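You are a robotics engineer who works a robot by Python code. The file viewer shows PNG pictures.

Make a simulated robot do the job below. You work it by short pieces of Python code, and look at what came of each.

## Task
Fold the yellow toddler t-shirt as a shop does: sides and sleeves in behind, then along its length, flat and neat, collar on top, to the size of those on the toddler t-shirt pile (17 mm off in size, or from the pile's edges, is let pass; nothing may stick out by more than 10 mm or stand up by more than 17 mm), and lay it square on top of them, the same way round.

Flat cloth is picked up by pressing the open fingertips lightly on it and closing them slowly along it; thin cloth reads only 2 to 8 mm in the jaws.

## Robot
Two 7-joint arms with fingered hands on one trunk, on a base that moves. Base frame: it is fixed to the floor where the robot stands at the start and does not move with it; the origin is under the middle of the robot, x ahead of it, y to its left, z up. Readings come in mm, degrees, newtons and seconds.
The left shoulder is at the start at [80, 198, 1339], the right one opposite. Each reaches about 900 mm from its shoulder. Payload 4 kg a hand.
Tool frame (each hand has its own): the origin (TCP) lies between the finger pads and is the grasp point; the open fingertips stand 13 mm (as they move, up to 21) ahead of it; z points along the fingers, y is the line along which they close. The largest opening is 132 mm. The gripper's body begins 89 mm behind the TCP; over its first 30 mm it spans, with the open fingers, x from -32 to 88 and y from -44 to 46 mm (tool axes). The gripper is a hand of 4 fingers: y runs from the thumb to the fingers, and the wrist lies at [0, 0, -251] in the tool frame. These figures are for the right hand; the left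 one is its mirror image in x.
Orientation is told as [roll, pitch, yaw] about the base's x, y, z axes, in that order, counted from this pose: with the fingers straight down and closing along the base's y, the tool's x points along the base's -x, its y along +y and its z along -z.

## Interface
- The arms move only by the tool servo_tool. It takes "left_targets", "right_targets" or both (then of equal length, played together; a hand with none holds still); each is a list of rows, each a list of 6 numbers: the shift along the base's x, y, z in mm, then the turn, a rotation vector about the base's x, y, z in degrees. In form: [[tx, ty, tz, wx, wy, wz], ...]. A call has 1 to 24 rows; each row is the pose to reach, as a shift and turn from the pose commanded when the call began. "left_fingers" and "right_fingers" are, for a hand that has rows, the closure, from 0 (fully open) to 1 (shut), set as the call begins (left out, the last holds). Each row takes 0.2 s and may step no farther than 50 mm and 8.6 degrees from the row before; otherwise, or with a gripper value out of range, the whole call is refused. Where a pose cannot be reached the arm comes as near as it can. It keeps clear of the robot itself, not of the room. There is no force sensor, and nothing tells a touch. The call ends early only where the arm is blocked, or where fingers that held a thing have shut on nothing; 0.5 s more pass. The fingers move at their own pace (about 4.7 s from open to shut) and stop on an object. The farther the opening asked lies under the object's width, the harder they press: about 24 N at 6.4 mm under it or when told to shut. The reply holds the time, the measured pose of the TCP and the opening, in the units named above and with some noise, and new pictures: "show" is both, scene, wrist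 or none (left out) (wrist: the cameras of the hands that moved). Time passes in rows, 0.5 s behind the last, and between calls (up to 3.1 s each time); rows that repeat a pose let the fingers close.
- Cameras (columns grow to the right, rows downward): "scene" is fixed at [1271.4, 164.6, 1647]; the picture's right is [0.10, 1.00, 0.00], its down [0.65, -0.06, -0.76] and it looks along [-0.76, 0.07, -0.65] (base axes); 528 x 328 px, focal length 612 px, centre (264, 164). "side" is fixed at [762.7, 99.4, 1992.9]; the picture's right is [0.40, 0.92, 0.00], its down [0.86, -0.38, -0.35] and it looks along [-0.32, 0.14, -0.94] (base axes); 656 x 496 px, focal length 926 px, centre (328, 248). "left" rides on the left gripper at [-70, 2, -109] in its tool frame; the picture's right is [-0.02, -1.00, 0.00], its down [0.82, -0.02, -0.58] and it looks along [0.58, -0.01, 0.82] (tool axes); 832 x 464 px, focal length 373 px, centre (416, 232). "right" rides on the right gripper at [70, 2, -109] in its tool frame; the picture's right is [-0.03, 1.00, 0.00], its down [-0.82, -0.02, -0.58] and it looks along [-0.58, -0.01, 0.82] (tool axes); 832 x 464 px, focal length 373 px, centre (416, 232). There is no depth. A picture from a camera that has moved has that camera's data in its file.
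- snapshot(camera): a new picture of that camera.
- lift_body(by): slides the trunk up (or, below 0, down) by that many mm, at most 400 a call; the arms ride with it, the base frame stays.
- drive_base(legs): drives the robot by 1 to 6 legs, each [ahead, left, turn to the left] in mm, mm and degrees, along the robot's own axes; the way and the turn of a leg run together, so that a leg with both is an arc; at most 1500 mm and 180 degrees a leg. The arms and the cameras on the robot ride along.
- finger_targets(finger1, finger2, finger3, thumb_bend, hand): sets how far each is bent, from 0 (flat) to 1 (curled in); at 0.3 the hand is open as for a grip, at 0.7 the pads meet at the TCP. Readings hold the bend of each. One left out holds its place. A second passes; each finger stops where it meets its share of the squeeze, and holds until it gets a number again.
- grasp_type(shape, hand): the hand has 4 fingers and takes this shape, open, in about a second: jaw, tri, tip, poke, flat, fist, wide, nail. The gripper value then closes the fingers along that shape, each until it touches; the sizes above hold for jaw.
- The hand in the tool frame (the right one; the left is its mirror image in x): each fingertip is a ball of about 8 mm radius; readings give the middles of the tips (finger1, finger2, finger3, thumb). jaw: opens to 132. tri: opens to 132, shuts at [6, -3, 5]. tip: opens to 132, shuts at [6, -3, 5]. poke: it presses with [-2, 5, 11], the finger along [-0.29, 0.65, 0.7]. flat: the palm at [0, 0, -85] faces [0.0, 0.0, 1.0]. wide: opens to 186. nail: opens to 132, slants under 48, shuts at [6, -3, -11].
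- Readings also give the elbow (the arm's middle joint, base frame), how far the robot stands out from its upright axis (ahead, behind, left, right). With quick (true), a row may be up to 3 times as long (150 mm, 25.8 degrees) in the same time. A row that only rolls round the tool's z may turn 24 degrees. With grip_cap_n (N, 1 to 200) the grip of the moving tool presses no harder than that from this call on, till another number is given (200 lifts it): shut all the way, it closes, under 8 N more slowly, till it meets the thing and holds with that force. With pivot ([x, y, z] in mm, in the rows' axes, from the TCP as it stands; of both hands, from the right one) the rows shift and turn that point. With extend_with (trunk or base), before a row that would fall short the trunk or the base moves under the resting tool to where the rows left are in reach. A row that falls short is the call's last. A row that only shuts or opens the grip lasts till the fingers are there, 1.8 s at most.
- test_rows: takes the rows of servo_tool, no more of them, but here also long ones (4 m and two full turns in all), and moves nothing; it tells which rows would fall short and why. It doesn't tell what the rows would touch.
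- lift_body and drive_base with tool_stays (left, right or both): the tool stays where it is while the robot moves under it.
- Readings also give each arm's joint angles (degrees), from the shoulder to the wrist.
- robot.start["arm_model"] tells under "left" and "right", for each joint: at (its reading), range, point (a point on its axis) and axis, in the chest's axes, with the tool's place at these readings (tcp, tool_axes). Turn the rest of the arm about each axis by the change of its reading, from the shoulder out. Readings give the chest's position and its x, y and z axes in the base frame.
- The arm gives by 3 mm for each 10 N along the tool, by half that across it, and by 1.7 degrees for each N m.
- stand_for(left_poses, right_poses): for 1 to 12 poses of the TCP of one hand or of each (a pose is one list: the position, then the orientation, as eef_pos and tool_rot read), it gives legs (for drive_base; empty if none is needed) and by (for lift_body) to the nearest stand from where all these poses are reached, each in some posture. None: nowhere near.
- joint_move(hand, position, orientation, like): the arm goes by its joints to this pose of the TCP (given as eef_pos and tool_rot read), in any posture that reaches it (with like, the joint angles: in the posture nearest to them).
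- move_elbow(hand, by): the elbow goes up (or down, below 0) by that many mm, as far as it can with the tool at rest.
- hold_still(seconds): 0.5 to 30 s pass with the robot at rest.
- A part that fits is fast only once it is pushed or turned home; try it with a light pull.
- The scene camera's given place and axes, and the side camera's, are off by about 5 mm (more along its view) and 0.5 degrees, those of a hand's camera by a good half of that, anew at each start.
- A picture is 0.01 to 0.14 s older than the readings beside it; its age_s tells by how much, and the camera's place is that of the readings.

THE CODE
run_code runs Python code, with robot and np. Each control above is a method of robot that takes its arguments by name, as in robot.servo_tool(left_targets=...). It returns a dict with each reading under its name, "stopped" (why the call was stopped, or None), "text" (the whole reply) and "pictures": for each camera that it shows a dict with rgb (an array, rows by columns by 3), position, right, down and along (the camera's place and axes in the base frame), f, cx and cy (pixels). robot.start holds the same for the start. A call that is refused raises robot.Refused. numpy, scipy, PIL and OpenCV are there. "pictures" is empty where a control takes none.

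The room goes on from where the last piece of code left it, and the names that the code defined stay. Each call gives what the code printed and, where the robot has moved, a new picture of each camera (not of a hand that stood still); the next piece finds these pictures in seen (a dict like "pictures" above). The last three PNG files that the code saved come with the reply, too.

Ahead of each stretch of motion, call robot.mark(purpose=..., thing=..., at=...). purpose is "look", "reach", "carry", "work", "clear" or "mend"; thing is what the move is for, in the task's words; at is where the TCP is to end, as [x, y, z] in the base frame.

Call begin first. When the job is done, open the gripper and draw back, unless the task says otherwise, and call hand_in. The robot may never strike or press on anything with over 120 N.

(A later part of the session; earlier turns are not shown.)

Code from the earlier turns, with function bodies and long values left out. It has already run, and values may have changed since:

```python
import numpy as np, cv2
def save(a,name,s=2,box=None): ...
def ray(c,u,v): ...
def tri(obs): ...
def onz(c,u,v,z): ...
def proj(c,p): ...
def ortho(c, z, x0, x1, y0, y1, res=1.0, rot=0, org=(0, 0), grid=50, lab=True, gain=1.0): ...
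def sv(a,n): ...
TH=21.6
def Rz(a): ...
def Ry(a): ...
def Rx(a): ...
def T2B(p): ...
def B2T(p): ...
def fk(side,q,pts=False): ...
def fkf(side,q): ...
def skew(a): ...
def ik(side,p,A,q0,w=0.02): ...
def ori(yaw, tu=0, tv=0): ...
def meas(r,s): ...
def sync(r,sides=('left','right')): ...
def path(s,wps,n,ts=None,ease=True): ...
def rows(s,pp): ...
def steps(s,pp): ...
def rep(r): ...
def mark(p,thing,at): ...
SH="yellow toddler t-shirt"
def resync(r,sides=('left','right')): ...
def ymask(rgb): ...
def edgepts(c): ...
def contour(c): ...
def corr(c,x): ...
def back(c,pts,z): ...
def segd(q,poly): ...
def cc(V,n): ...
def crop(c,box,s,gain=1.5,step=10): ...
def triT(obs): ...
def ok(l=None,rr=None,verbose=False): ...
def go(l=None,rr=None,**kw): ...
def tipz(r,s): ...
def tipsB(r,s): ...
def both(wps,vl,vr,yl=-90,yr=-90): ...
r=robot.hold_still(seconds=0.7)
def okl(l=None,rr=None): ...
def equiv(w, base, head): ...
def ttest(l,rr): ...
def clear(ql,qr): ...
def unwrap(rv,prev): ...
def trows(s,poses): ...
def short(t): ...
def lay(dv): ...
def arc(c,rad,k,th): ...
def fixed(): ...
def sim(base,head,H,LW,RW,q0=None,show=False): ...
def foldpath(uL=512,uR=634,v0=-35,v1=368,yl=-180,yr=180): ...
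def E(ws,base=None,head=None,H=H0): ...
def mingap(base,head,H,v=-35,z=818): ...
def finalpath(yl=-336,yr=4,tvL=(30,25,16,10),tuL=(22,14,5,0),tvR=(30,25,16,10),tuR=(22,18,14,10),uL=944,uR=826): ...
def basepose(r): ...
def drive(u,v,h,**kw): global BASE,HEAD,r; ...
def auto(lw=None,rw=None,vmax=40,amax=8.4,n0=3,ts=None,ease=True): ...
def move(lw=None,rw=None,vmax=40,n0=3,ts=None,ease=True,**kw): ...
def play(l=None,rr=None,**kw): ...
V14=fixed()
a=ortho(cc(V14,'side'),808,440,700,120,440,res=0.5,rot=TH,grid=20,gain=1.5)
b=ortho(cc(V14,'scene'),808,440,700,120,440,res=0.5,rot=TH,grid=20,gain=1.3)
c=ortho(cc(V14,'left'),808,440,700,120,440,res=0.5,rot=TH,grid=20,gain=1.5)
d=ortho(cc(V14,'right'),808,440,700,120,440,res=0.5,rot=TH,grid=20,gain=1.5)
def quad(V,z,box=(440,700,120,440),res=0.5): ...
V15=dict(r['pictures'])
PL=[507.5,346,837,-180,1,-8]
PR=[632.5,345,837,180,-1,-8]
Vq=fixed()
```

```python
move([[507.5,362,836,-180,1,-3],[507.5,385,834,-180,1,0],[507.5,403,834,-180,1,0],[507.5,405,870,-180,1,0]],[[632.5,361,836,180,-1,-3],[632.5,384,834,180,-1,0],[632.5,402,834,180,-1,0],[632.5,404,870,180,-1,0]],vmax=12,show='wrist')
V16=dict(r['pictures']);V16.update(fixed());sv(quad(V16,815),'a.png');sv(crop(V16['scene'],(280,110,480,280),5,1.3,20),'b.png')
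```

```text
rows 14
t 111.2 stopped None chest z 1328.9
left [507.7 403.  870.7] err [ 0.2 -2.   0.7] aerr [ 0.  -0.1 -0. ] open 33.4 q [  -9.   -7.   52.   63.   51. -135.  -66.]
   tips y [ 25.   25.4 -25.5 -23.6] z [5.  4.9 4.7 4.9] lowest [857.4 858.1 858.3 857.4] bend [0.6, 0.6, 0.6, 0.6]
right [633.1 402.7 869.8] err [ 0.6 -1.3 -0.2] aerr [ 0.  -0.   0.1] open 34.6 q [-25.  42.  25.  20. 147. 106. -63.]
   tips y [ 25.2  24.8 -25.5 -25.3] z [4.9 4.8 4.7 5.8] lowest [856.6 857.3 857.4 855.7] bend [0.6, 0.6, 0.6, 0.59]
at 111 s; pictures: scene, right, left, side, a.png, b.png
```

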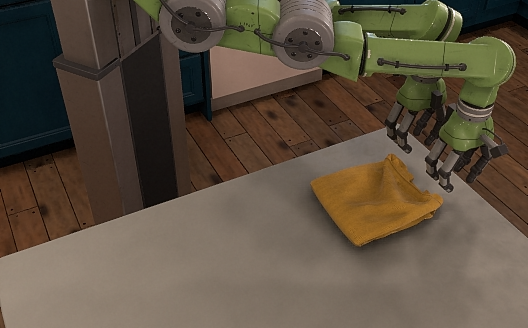

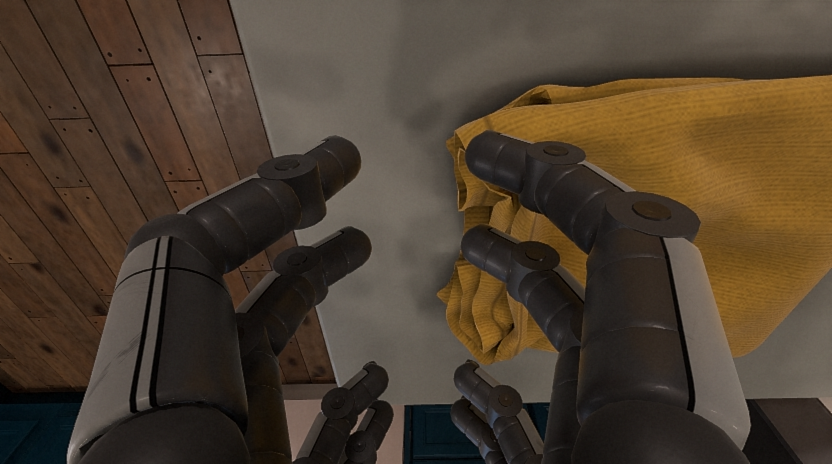

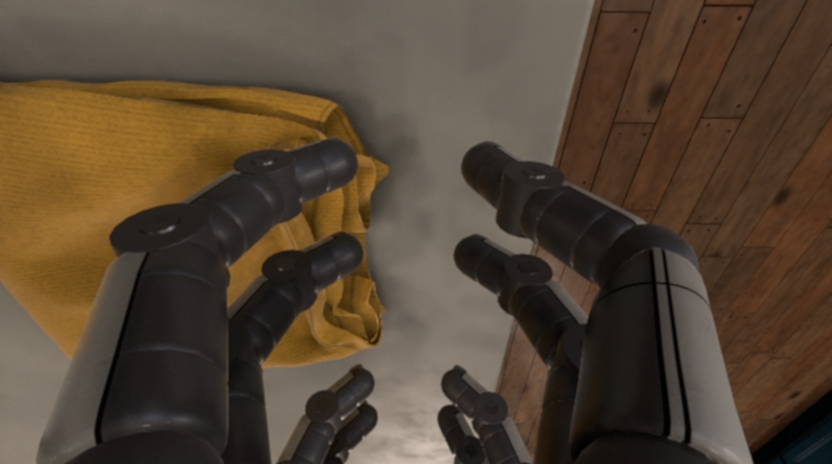

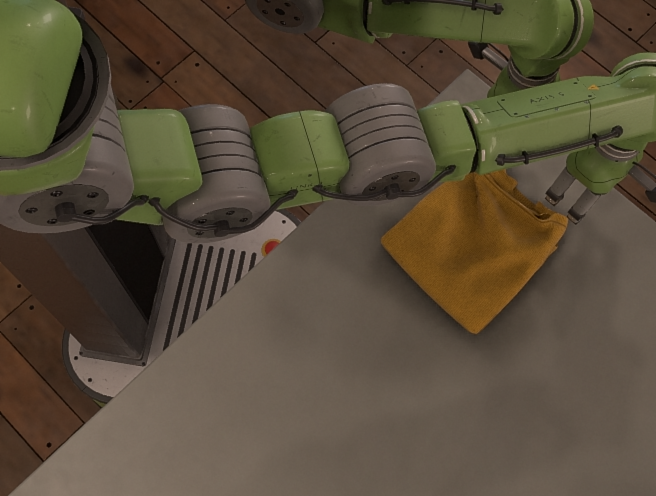

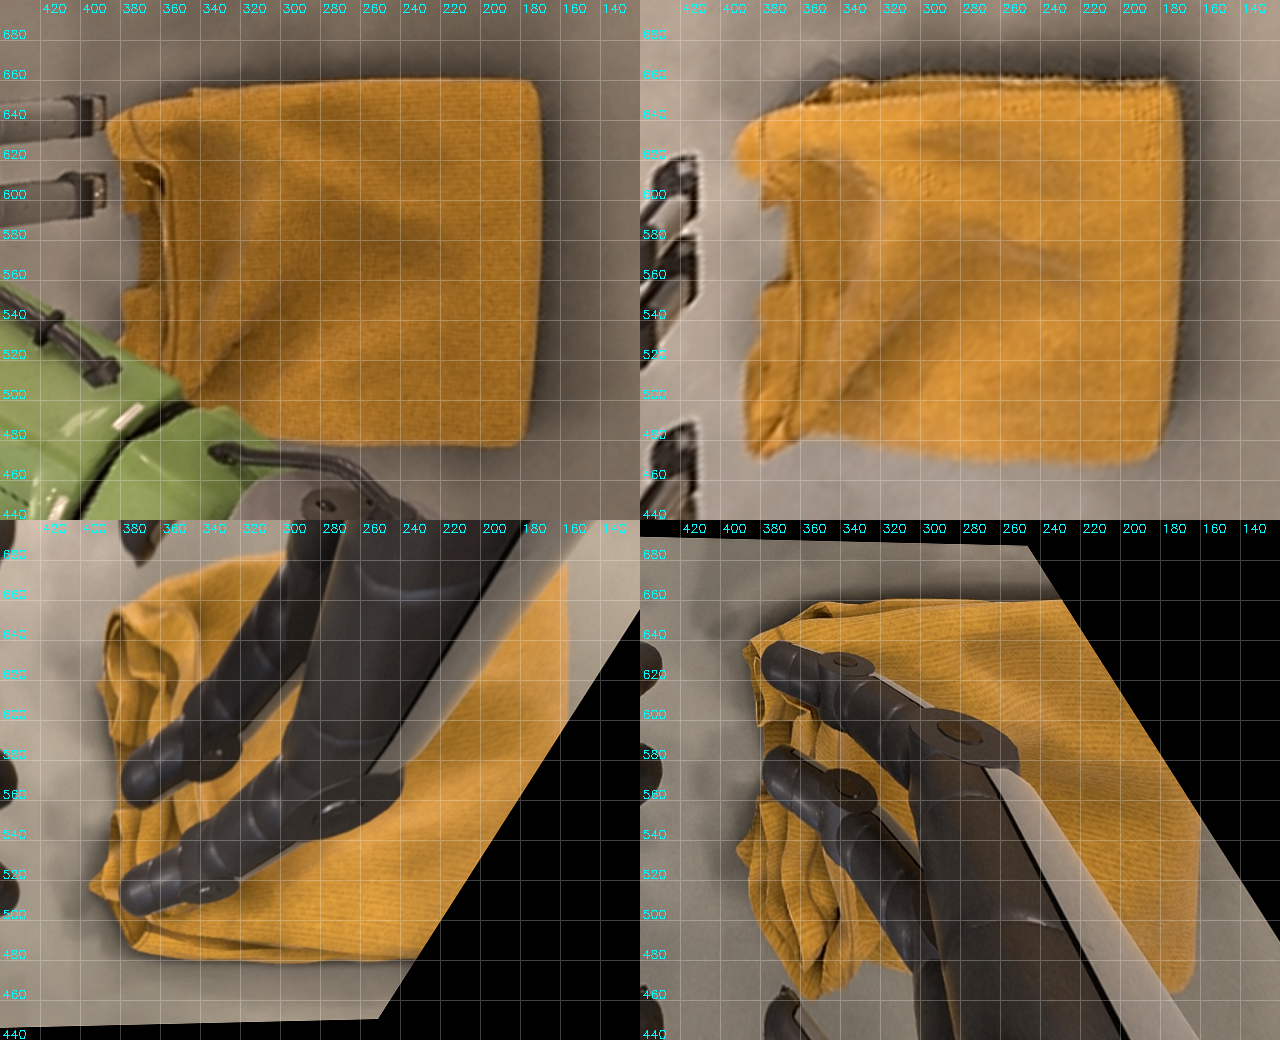

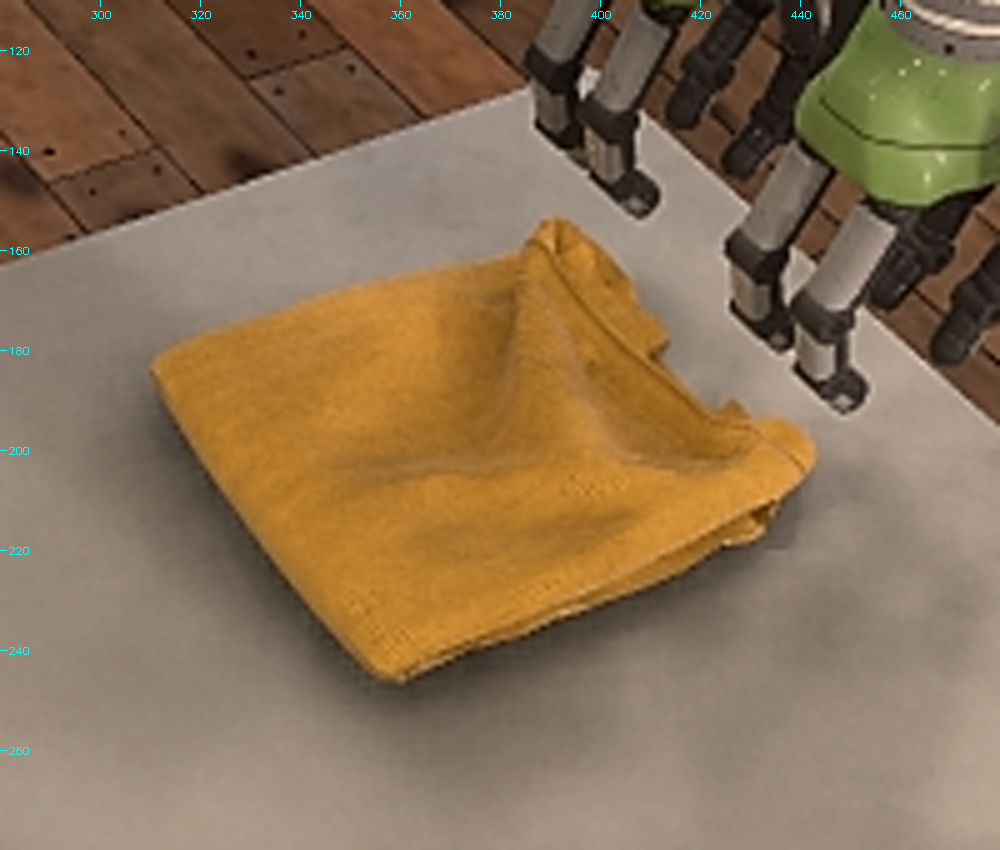

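```python
sv(crop(V16['side'],(370,150,590,345),5,1.6,20),'a.png');sv(crop(V16['right'],(400,60,700,380),3.3,1.6,20),'b.png');sv(crop(V16['left'],(150,70,450,380),3.3,1.6,20),'c.png')
Sd,Cs,Lc,Rc=[cc(V16,k) for k in('side','scene','left','right')]
print('far hem corner',triT([(Sd,567,224),(Cs,443,201)]))
print('near collar tip',triT([(Lc,389,171),(Rc,437,294)]))
print('far shoulder',triT([(Sd,558,248),(Cs,432,218),(Rc,548,86)]))
```

```text
far hem corner (array([644.7, 374.9, 828.6]), [1.7, 1.7])
near collar tip (array([523.9, 393. , 803.4]), [1.7, 1.7])
far shoulder (array([657.2, 345.3, 808.9]), [1.4, 1.0, 0.7])
at 111 s; pictures: a.png, b.png, c.png
```

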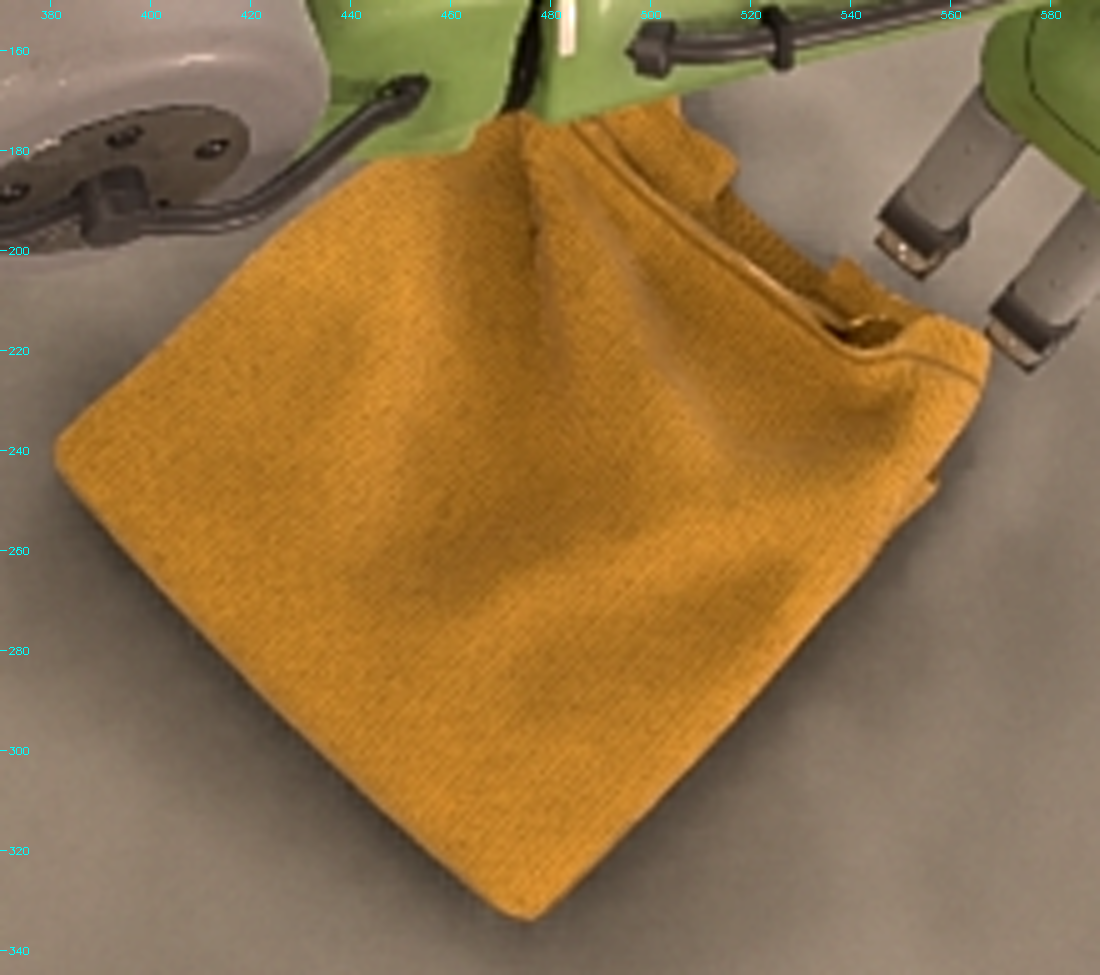

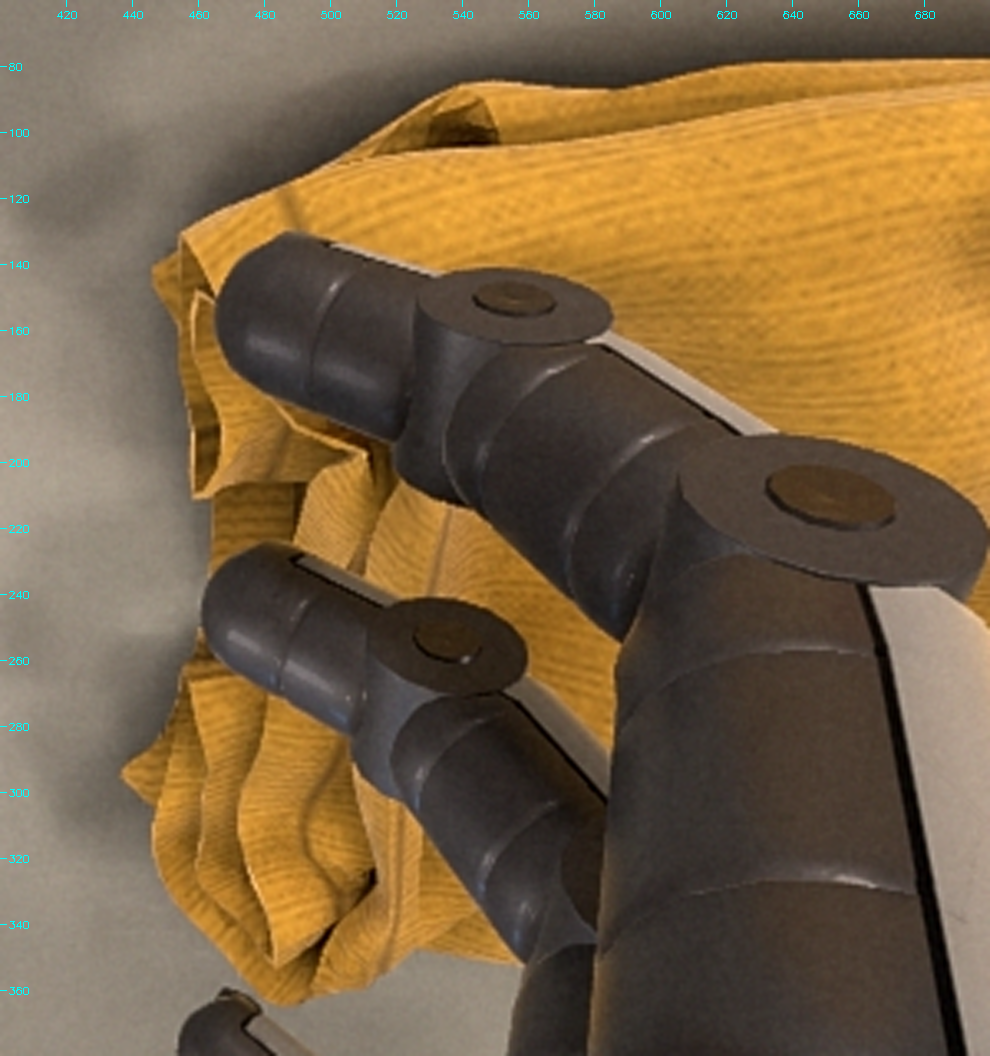

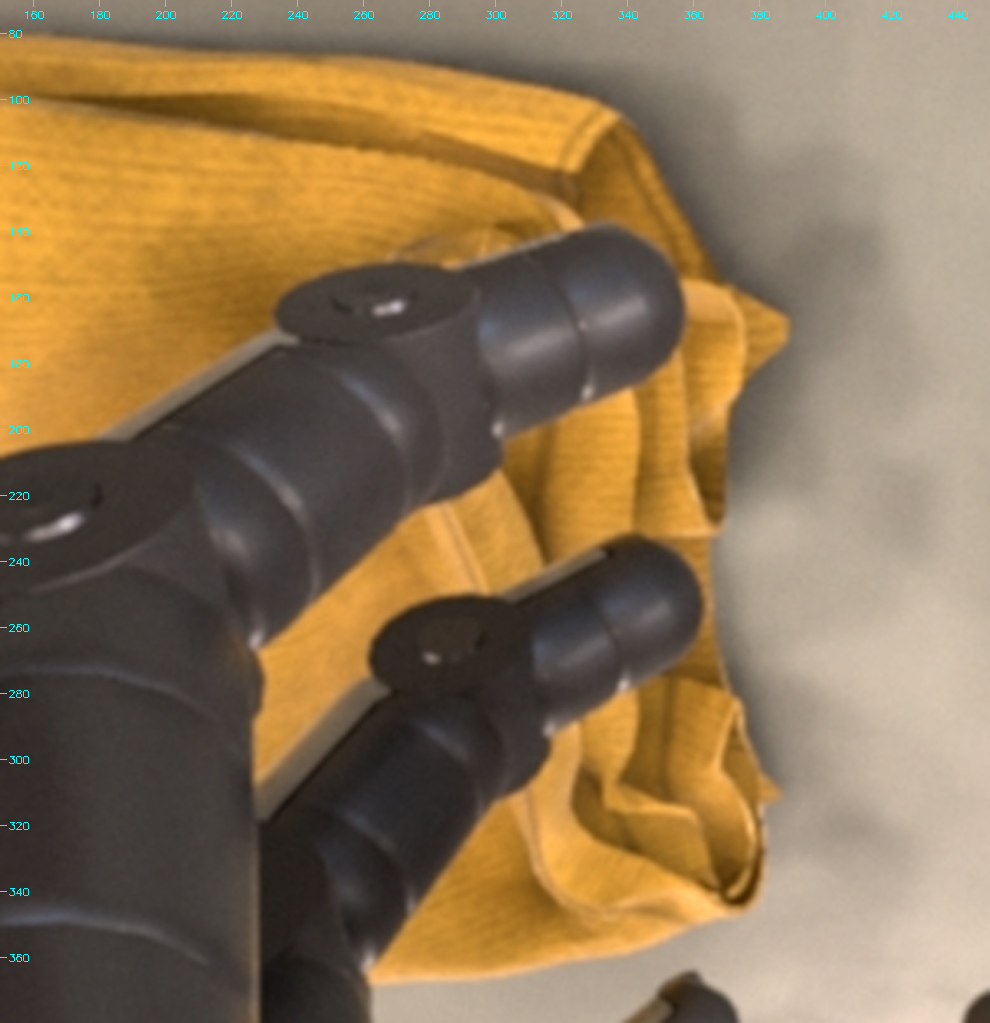

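```python
def gpose(u,v,z,yaw,al,be):
    c=np.array([-np.sin(np.radians(yaw)),np.cos(np.radians(yaw))]);c=c*np.sign(c[1]);p=np.array([c[1],-c[0]])
    t=-al*c+be*p;return [u,v,z,yaw,t[0],t[1]]
mark('reach',SH,[630,368,817])
drive(212,70,35.7,tool_stays='both')
HL=gpose(516,370,858,-160,6.5,1.5);HR=gpose(630,368,858,170,6.5,-1.5)
okl([HL,gpose(516,370,816,-160,15,1.5)],[HR,gpose(630,368,816,170,15,-1.5)])
move([HL],[HR],lf=0.65,rf=0.65,n0=5,show='wrist')
V17=dict(r['pictures']);V17.update(fixed());sv(quad(V17,806),'a.png')
```

```text
leg [77.2 29.6] 0.10000000000000142 now [215.   72.5] 35.5 None
{'left': array([ 507.4,  401.4,  870.5, -180. ,    1.1,   -0. ]), 'right': array([632.3, 400.4, 870.3, 180.1,  -1. ,  -0. ])}
every row is in reach

rows 5
t 115.4 stopped None chest z 1330.5
left [515.9 370.  857.8] err [-0.1 -0.  -0.2] aerr [ 0.  -0.1  0.2] open 46.0 q [ -17.  -26.   59.   73.   54. -131.  -39.]
   tips y [ 30.5  30.8 -30.4 -31.1] z [5.7 4.7 5.4 5.5] lowest [847.1 849.1 841.5 840.3] bend [0.56, 0.56, 0.56, 0.56]
right [630.1 368.  858.3] err [ 0.1 -0.   0.3] aerr [ 0.2 -0.1  0. ] open 46.2 q [-25.   9.  55.  30. 135. 125. -63.]
   tips y [ 31.   30.3 -31.5 -30.4] z [4.2 5.7 5.  5.4] lowest [849.1 848.4 842.3 841.2] bend [0.56, 0.56, 0.56, 0.56]
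at 115 s; pictures: scene, right, left, side, a.png
```

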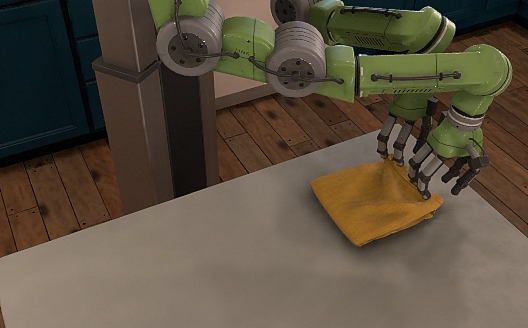

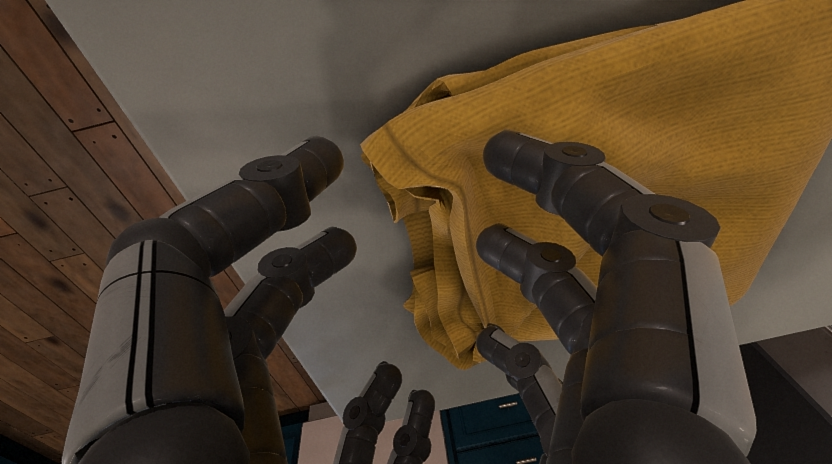

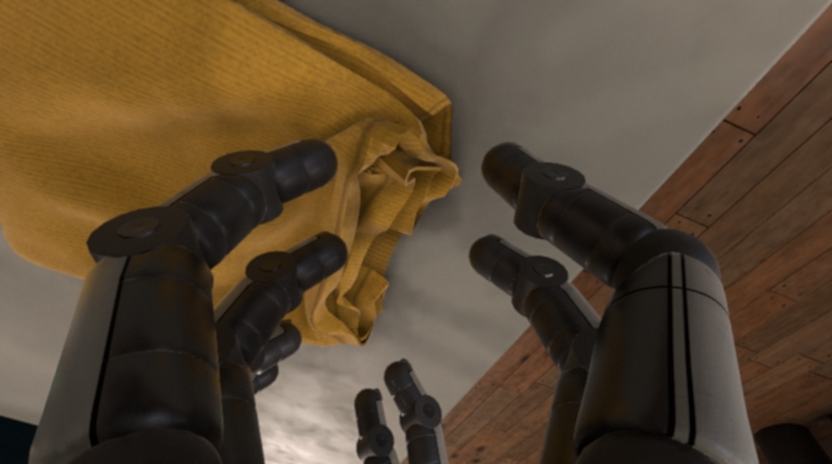

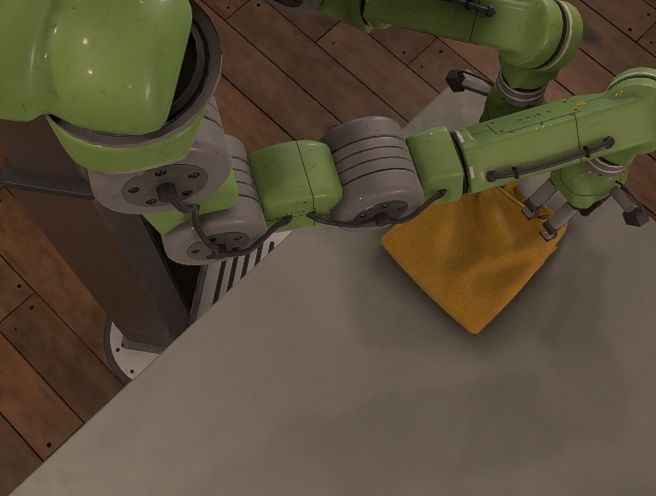

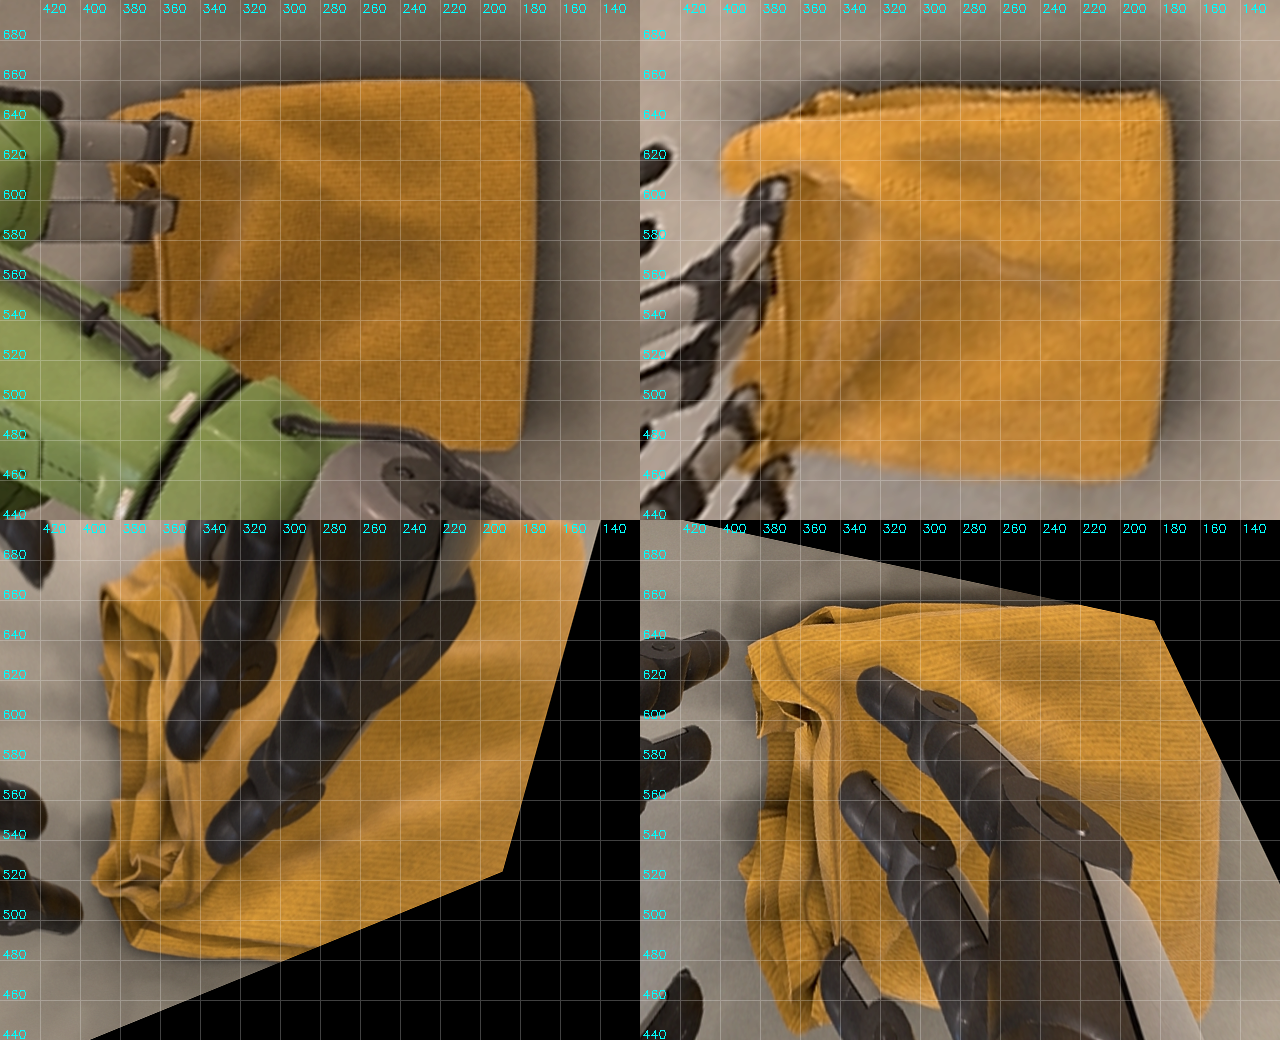

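```python
GL=gpose(515,370,816.3,-160,7,1.5);GR=gpose(630,367,816.3,170,7,-1.5)
move([GL],[GR],vmax=11,show='wrist')
```

```text
rows 6
t 116.9 stopped None chest z 1330.8
left [515.1 369.7 818.2] err [ 0.1 -0.3  1.9] aerr [ 0.1 -0.3  0. ] open 46.2 q [ -16.  -24.   52.   72.   49. -122.  -46.]
   tips y [ 30.5  30.8 -30.4 -31.1] z [5.7 4.7 5.4 5.5] lowest [807.7 809.9 801.7 800.4] bend [0.56, 0.56, 0.56, 0.56]
right [630.1 367.1 818.6] err [0.1 0.1 2.3] aerr [ 0.1 -0.   0. ] open 46.4 q [-25.  12.  47.  30. 139. 118. -59.]
   tips y [ 31.   30.3 -31.5 -30.4] z [4.2 5.7 5.  5.4] lowest [809.7 809.  802.3 801.1] bend [0.56, 0.56, 0.56, 0.56]
at 117 s; pictures: scene, right, left, side
```

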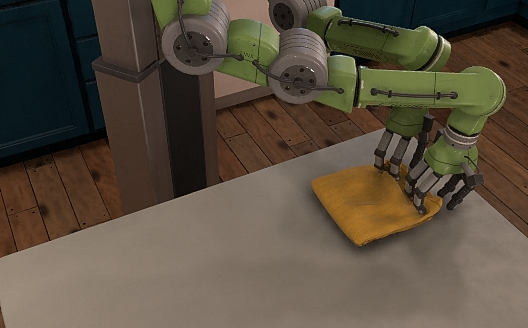

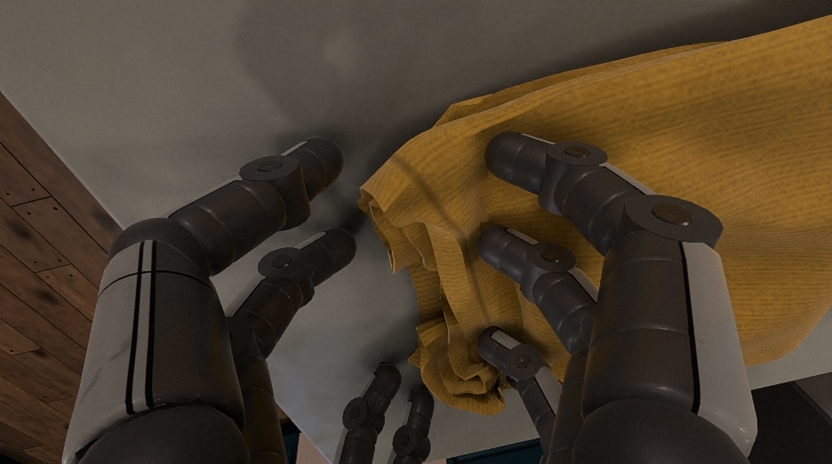

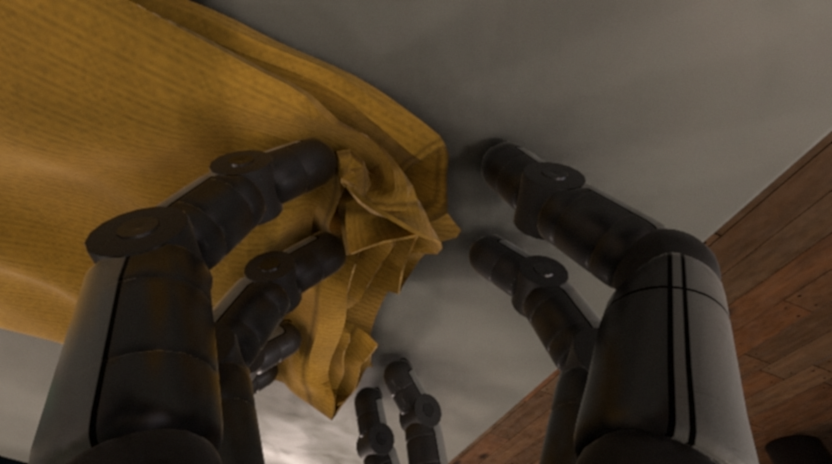

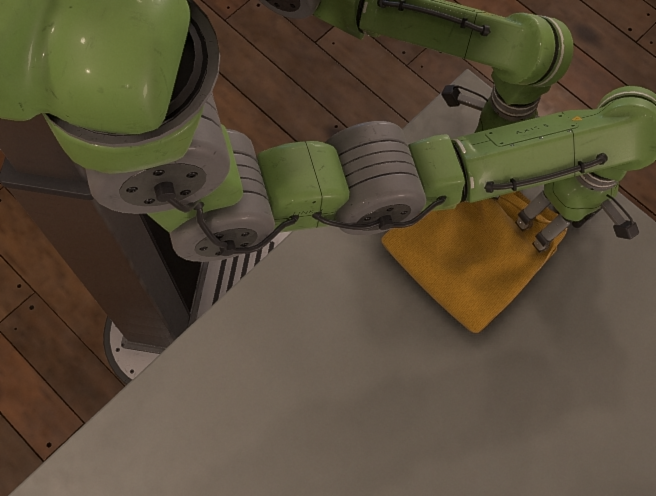

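```python
mark('work',SH,GR)
play([gpose(515,370,815.3,-160,4.5,1)]*2,[gpose(630,367,815.3,170,4.5,-1)]*2)
al=[4.8,5.2,5.8,6.6,7.6,9,10.5,11.5,11.5,11.5]
play([gpose(515,370,815.4,-160,a,1) for a in al],[gpose(630,367,815.4,170,a,-1) for a in al],lf=1,rf=1,show='wrist')
sv(crop(r['pictures']['left'],(260,60,560,420),3,1.5,20),'b.png');sv(crop(r['pictures']['right'],(260,60,560,420),3,1.5,20),'c.png')
```

```text
t 118.2 stopped None chest z 1330.7
left [516.1 369.9 818.1] err [ 1.1 -0.1  2.8] aerr [-0.1 -0.5  0.1] open 46.4 q [ -18.  -23.   52.   72.   47. -123.  -44.]
   tips y [ 30.5  30.8 -30.4 -31.1] z [5.7 4.7 5.4 5.5] lowest [806.6 808.4 802.6 801.6] bend [0.56, 0.56, 0.56, 0.56]
right [630.3 367.5 819. ] err [0.3 0.5 3.7] aerr [-0.2 -0.3 -0.1] open 46.4 q [-25.   9.  49.  33. 140. 116. -58.]
   tips y [ 32.2  30.3 -31.5 -30.4] z [4.7 5.7 5.  5.4] lowest [808.7 808.  803.6 802.9] bend [0.56, 0.56, 0.56, 0.56]
t 120.8 stopped None chest z 1330.6
left [516.2 370.3 817.8] err [1.2 0.3 2.4] aerr [-0.  -0.3  0.1] open 0.0 q [ -13.  -23.   52.   71.   54. -123.  -48.]
   tips y [17.9 11.7 -4.8 -1.4] z [5.4 5.8 6.1 4.5] lowest [807.7 806.8 803.2 804.7] bend [0.64, 0.67, 0.71, 0.7]
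right [630.1 367.9 817.7] err [0.1 0.9 2.3] aerr [ 0.1  0.  -0. ] open 0.0 q [-26.  18.  43.  24. 137. 120. -59.]
   tips y [30.8 14.1 -5.9 -1.7] z [5.3 6.7 6.7 5.9] lowest [810.3 806.2 802.3 803.3] bend [0.57, 0.66, 0.7, 0.7]
at 121 s; pictures: scene, right, left, side, b.png, c.png
```

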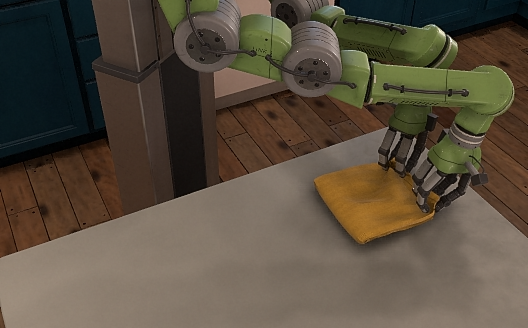

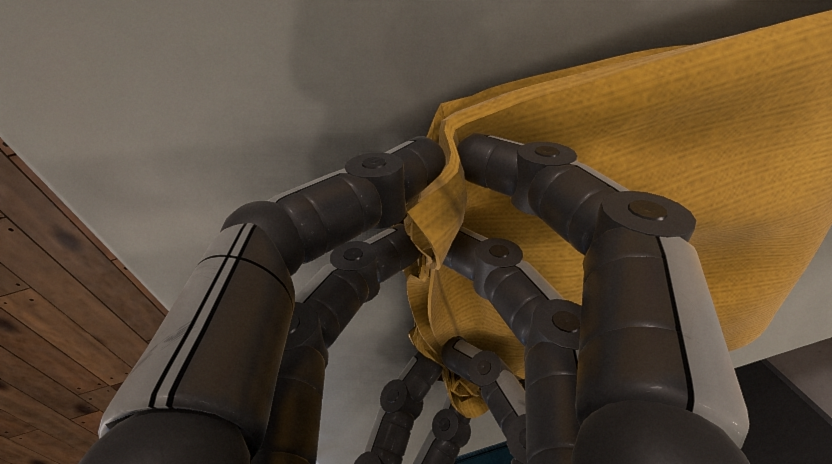

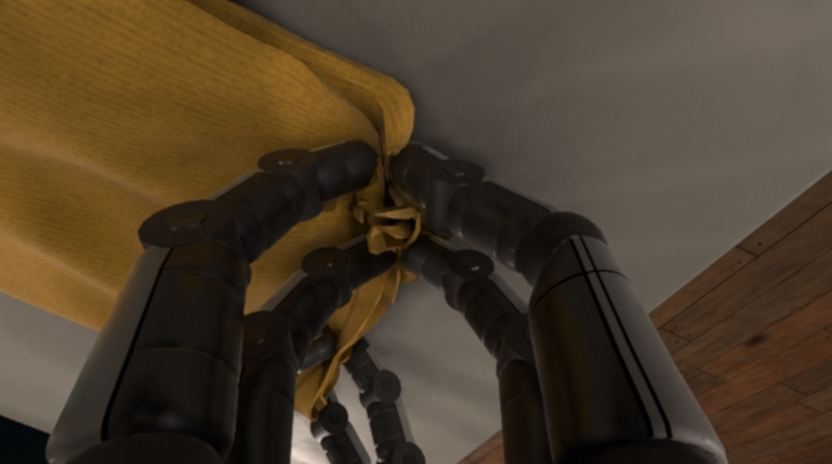

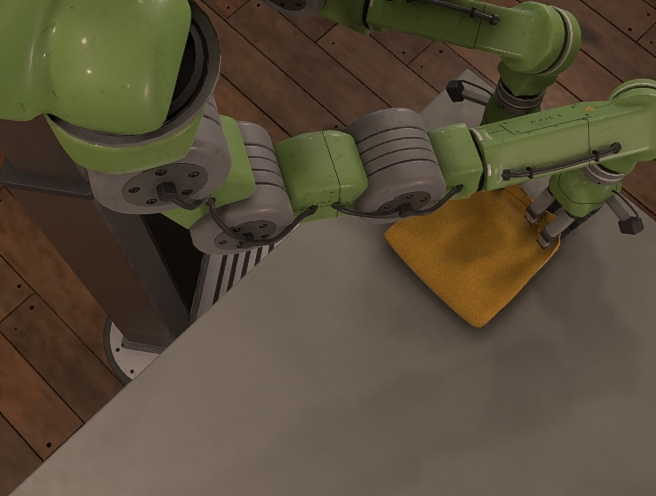

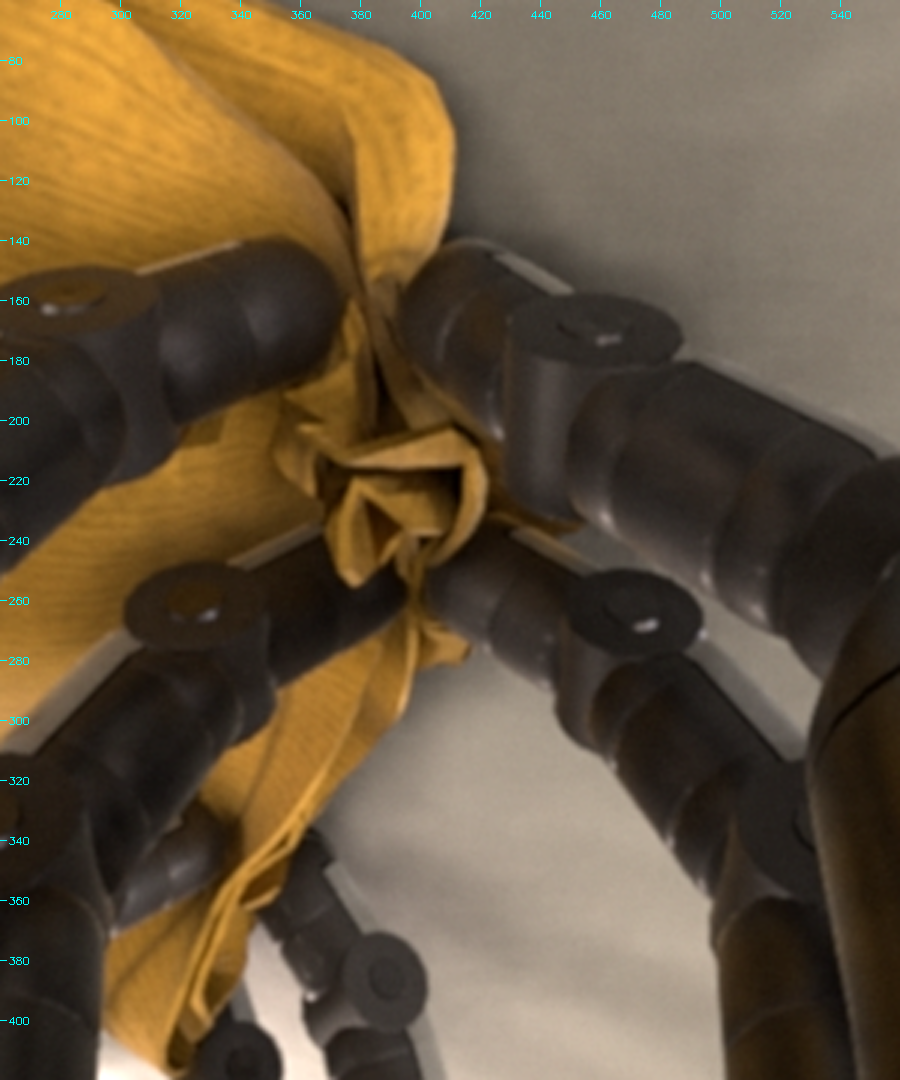

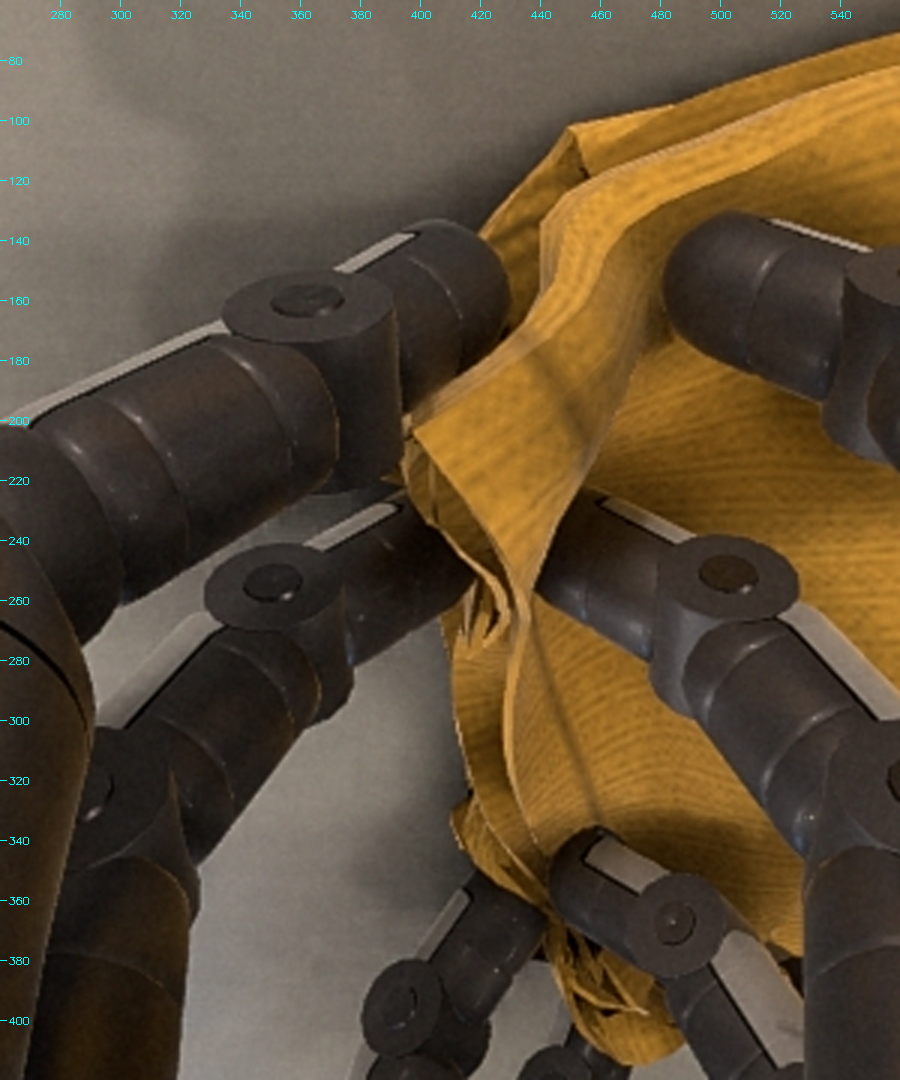

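```python
play([gpose(515,370,817,-160,11.5,1)]*6,[gpose(630,367,817,170,11.5,-1)]*6,lf=1,rf=1,show='wrist')
sv(crop(r['pictures']['left'],(260,60,560,420),3,1.5,20),'b.png');sv(crop(r['pictures']['right'],(260,60,560,420),3,1.5,20),'c.png')
```

```text
t 125.5 stopped None chest z 1330.6
left [516.  369.8 818.5] err [ 1.  -0.2  1.5] aerr [ 0.1 -0.2  0.1] open 0.0 q [ -13.  -23.   53.   71.   54. -123.  -47.]
   tips y [17.4 11.5 -4.8 -1.4] z [4.7 6.7 6.1 4.5] lowest [809.  806.6 804.  805.4] bend [0.65, 0.68, 0.71, 0.7]
right [629.6 367.1 818.1] err [-0.4  0.1  1.1] aerr [ 0.1  0.1 -0. ] open 0.0 q [-26.  18.  43.  24. 137. 120. -59.]
   tips y [20.3 12.7 -4.5  3.3] z [3.2 5.9 6.  2.1] lowest [810.6 807.2 803.7 808.3] bend [0.64, 0.67, 0.71, 0.7]
at 126 s; pictures: scene, side, b.png, c.png
```

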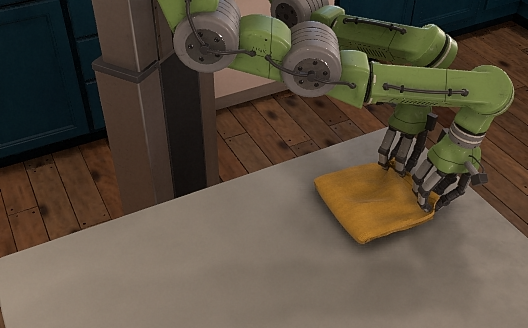

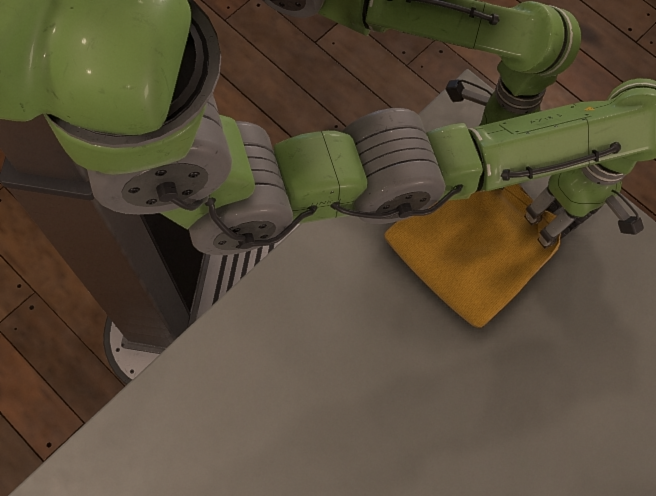

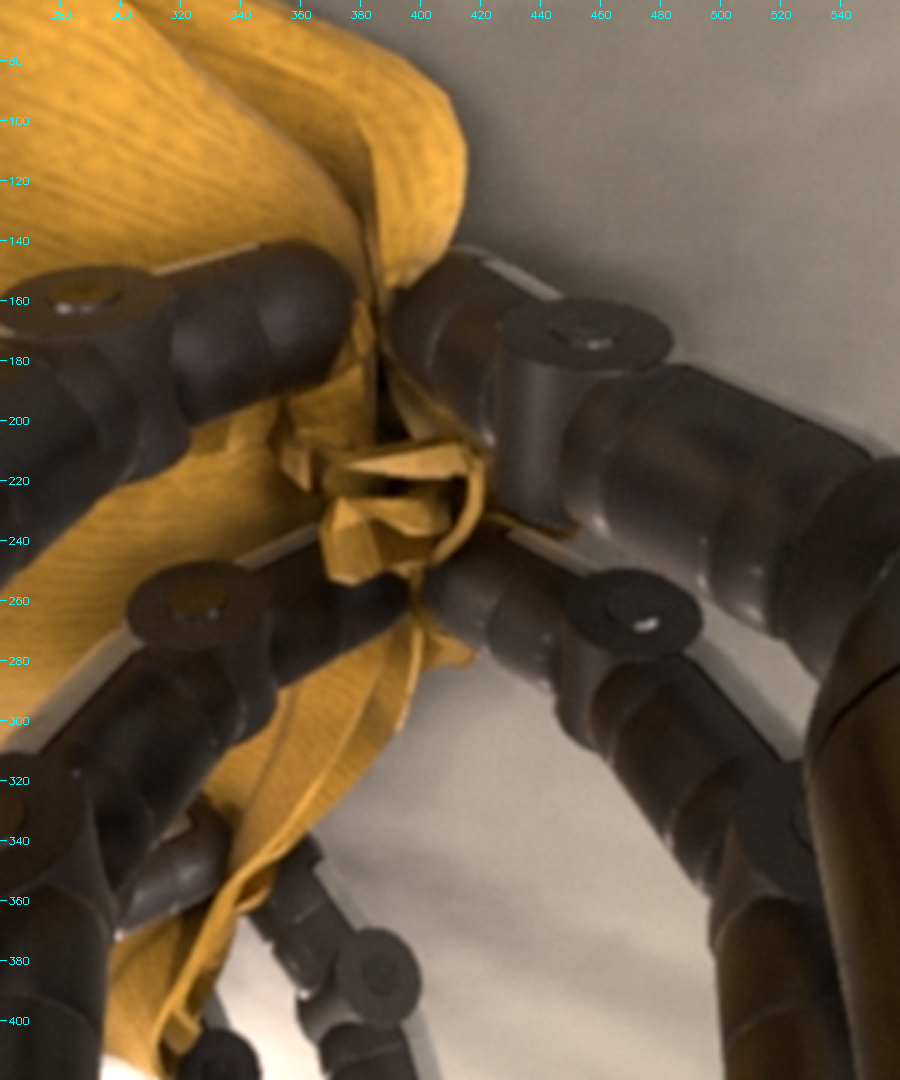

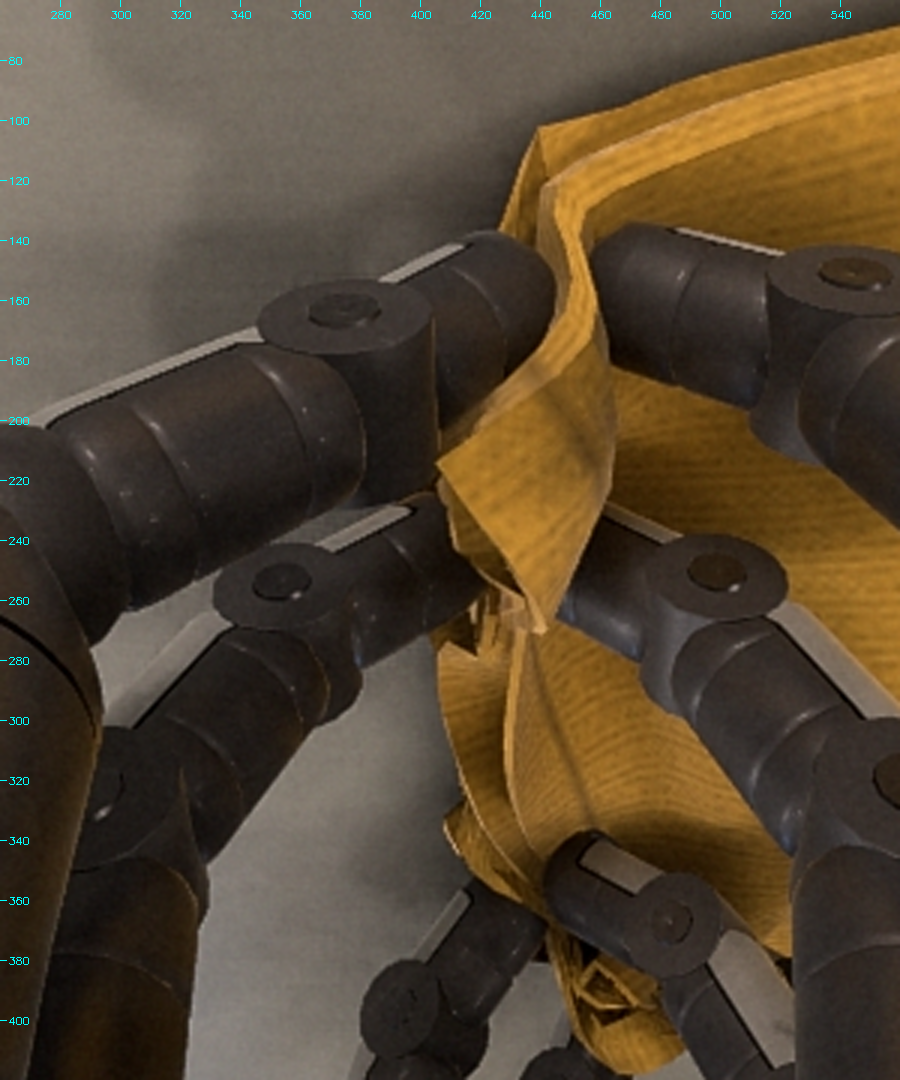

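```python
mark('carry',SH,[826,-190,862])
move([gpose(515,364,858,-160,5,1)],[gpose(630,361,858,170,5,-1)],vmax=10,show='wrist')
Vq=fixed();sv(crop(Vq['scene'],(280,110,480,280),5,1.3,20),'a.png')
sv(crop(r['pictures']['left'],(260,60,560,420),3,1.5,20),'b.png');sv(crop(r['pictures']['right'],(260,60,560,420),3,1.5,20),'c.png')
```

```text
rows 6
t 127.8 stopped None chest z 1330.6
left [515.4 363.5 858.2] err [ 0.4 -0.5  0.2] aerr [ 0.  -0.   0.1] open 0.0 q [ -19.  -26.   60.   72.   53. -132.  -37.]
   tips y [17.4 11.5 -4.8 -1.4] z [4.7 6.7 6.1 4.5] lowest [846.7 844.8 844.  845.3] bend [0.65, 0.68, 0.71, 0.7]
right [629.7 361.  858.3] err [-0.3  0.   0.3] aerr [-0.  -0.1 -0.1] open 0.0 q [-25.   5.  58.  33. 135. 125. -63.]
   tips y [20.3 12.7 -4.5  3.3] z [3.2 5.9 6.  2.1] lowest [848.6 845.8 844.2 848.2] bend [0.64, 0.67, 0.71, 0.7]
at 128 s; pictures: scene, right, left, side, a.png, b.png, c.png
```

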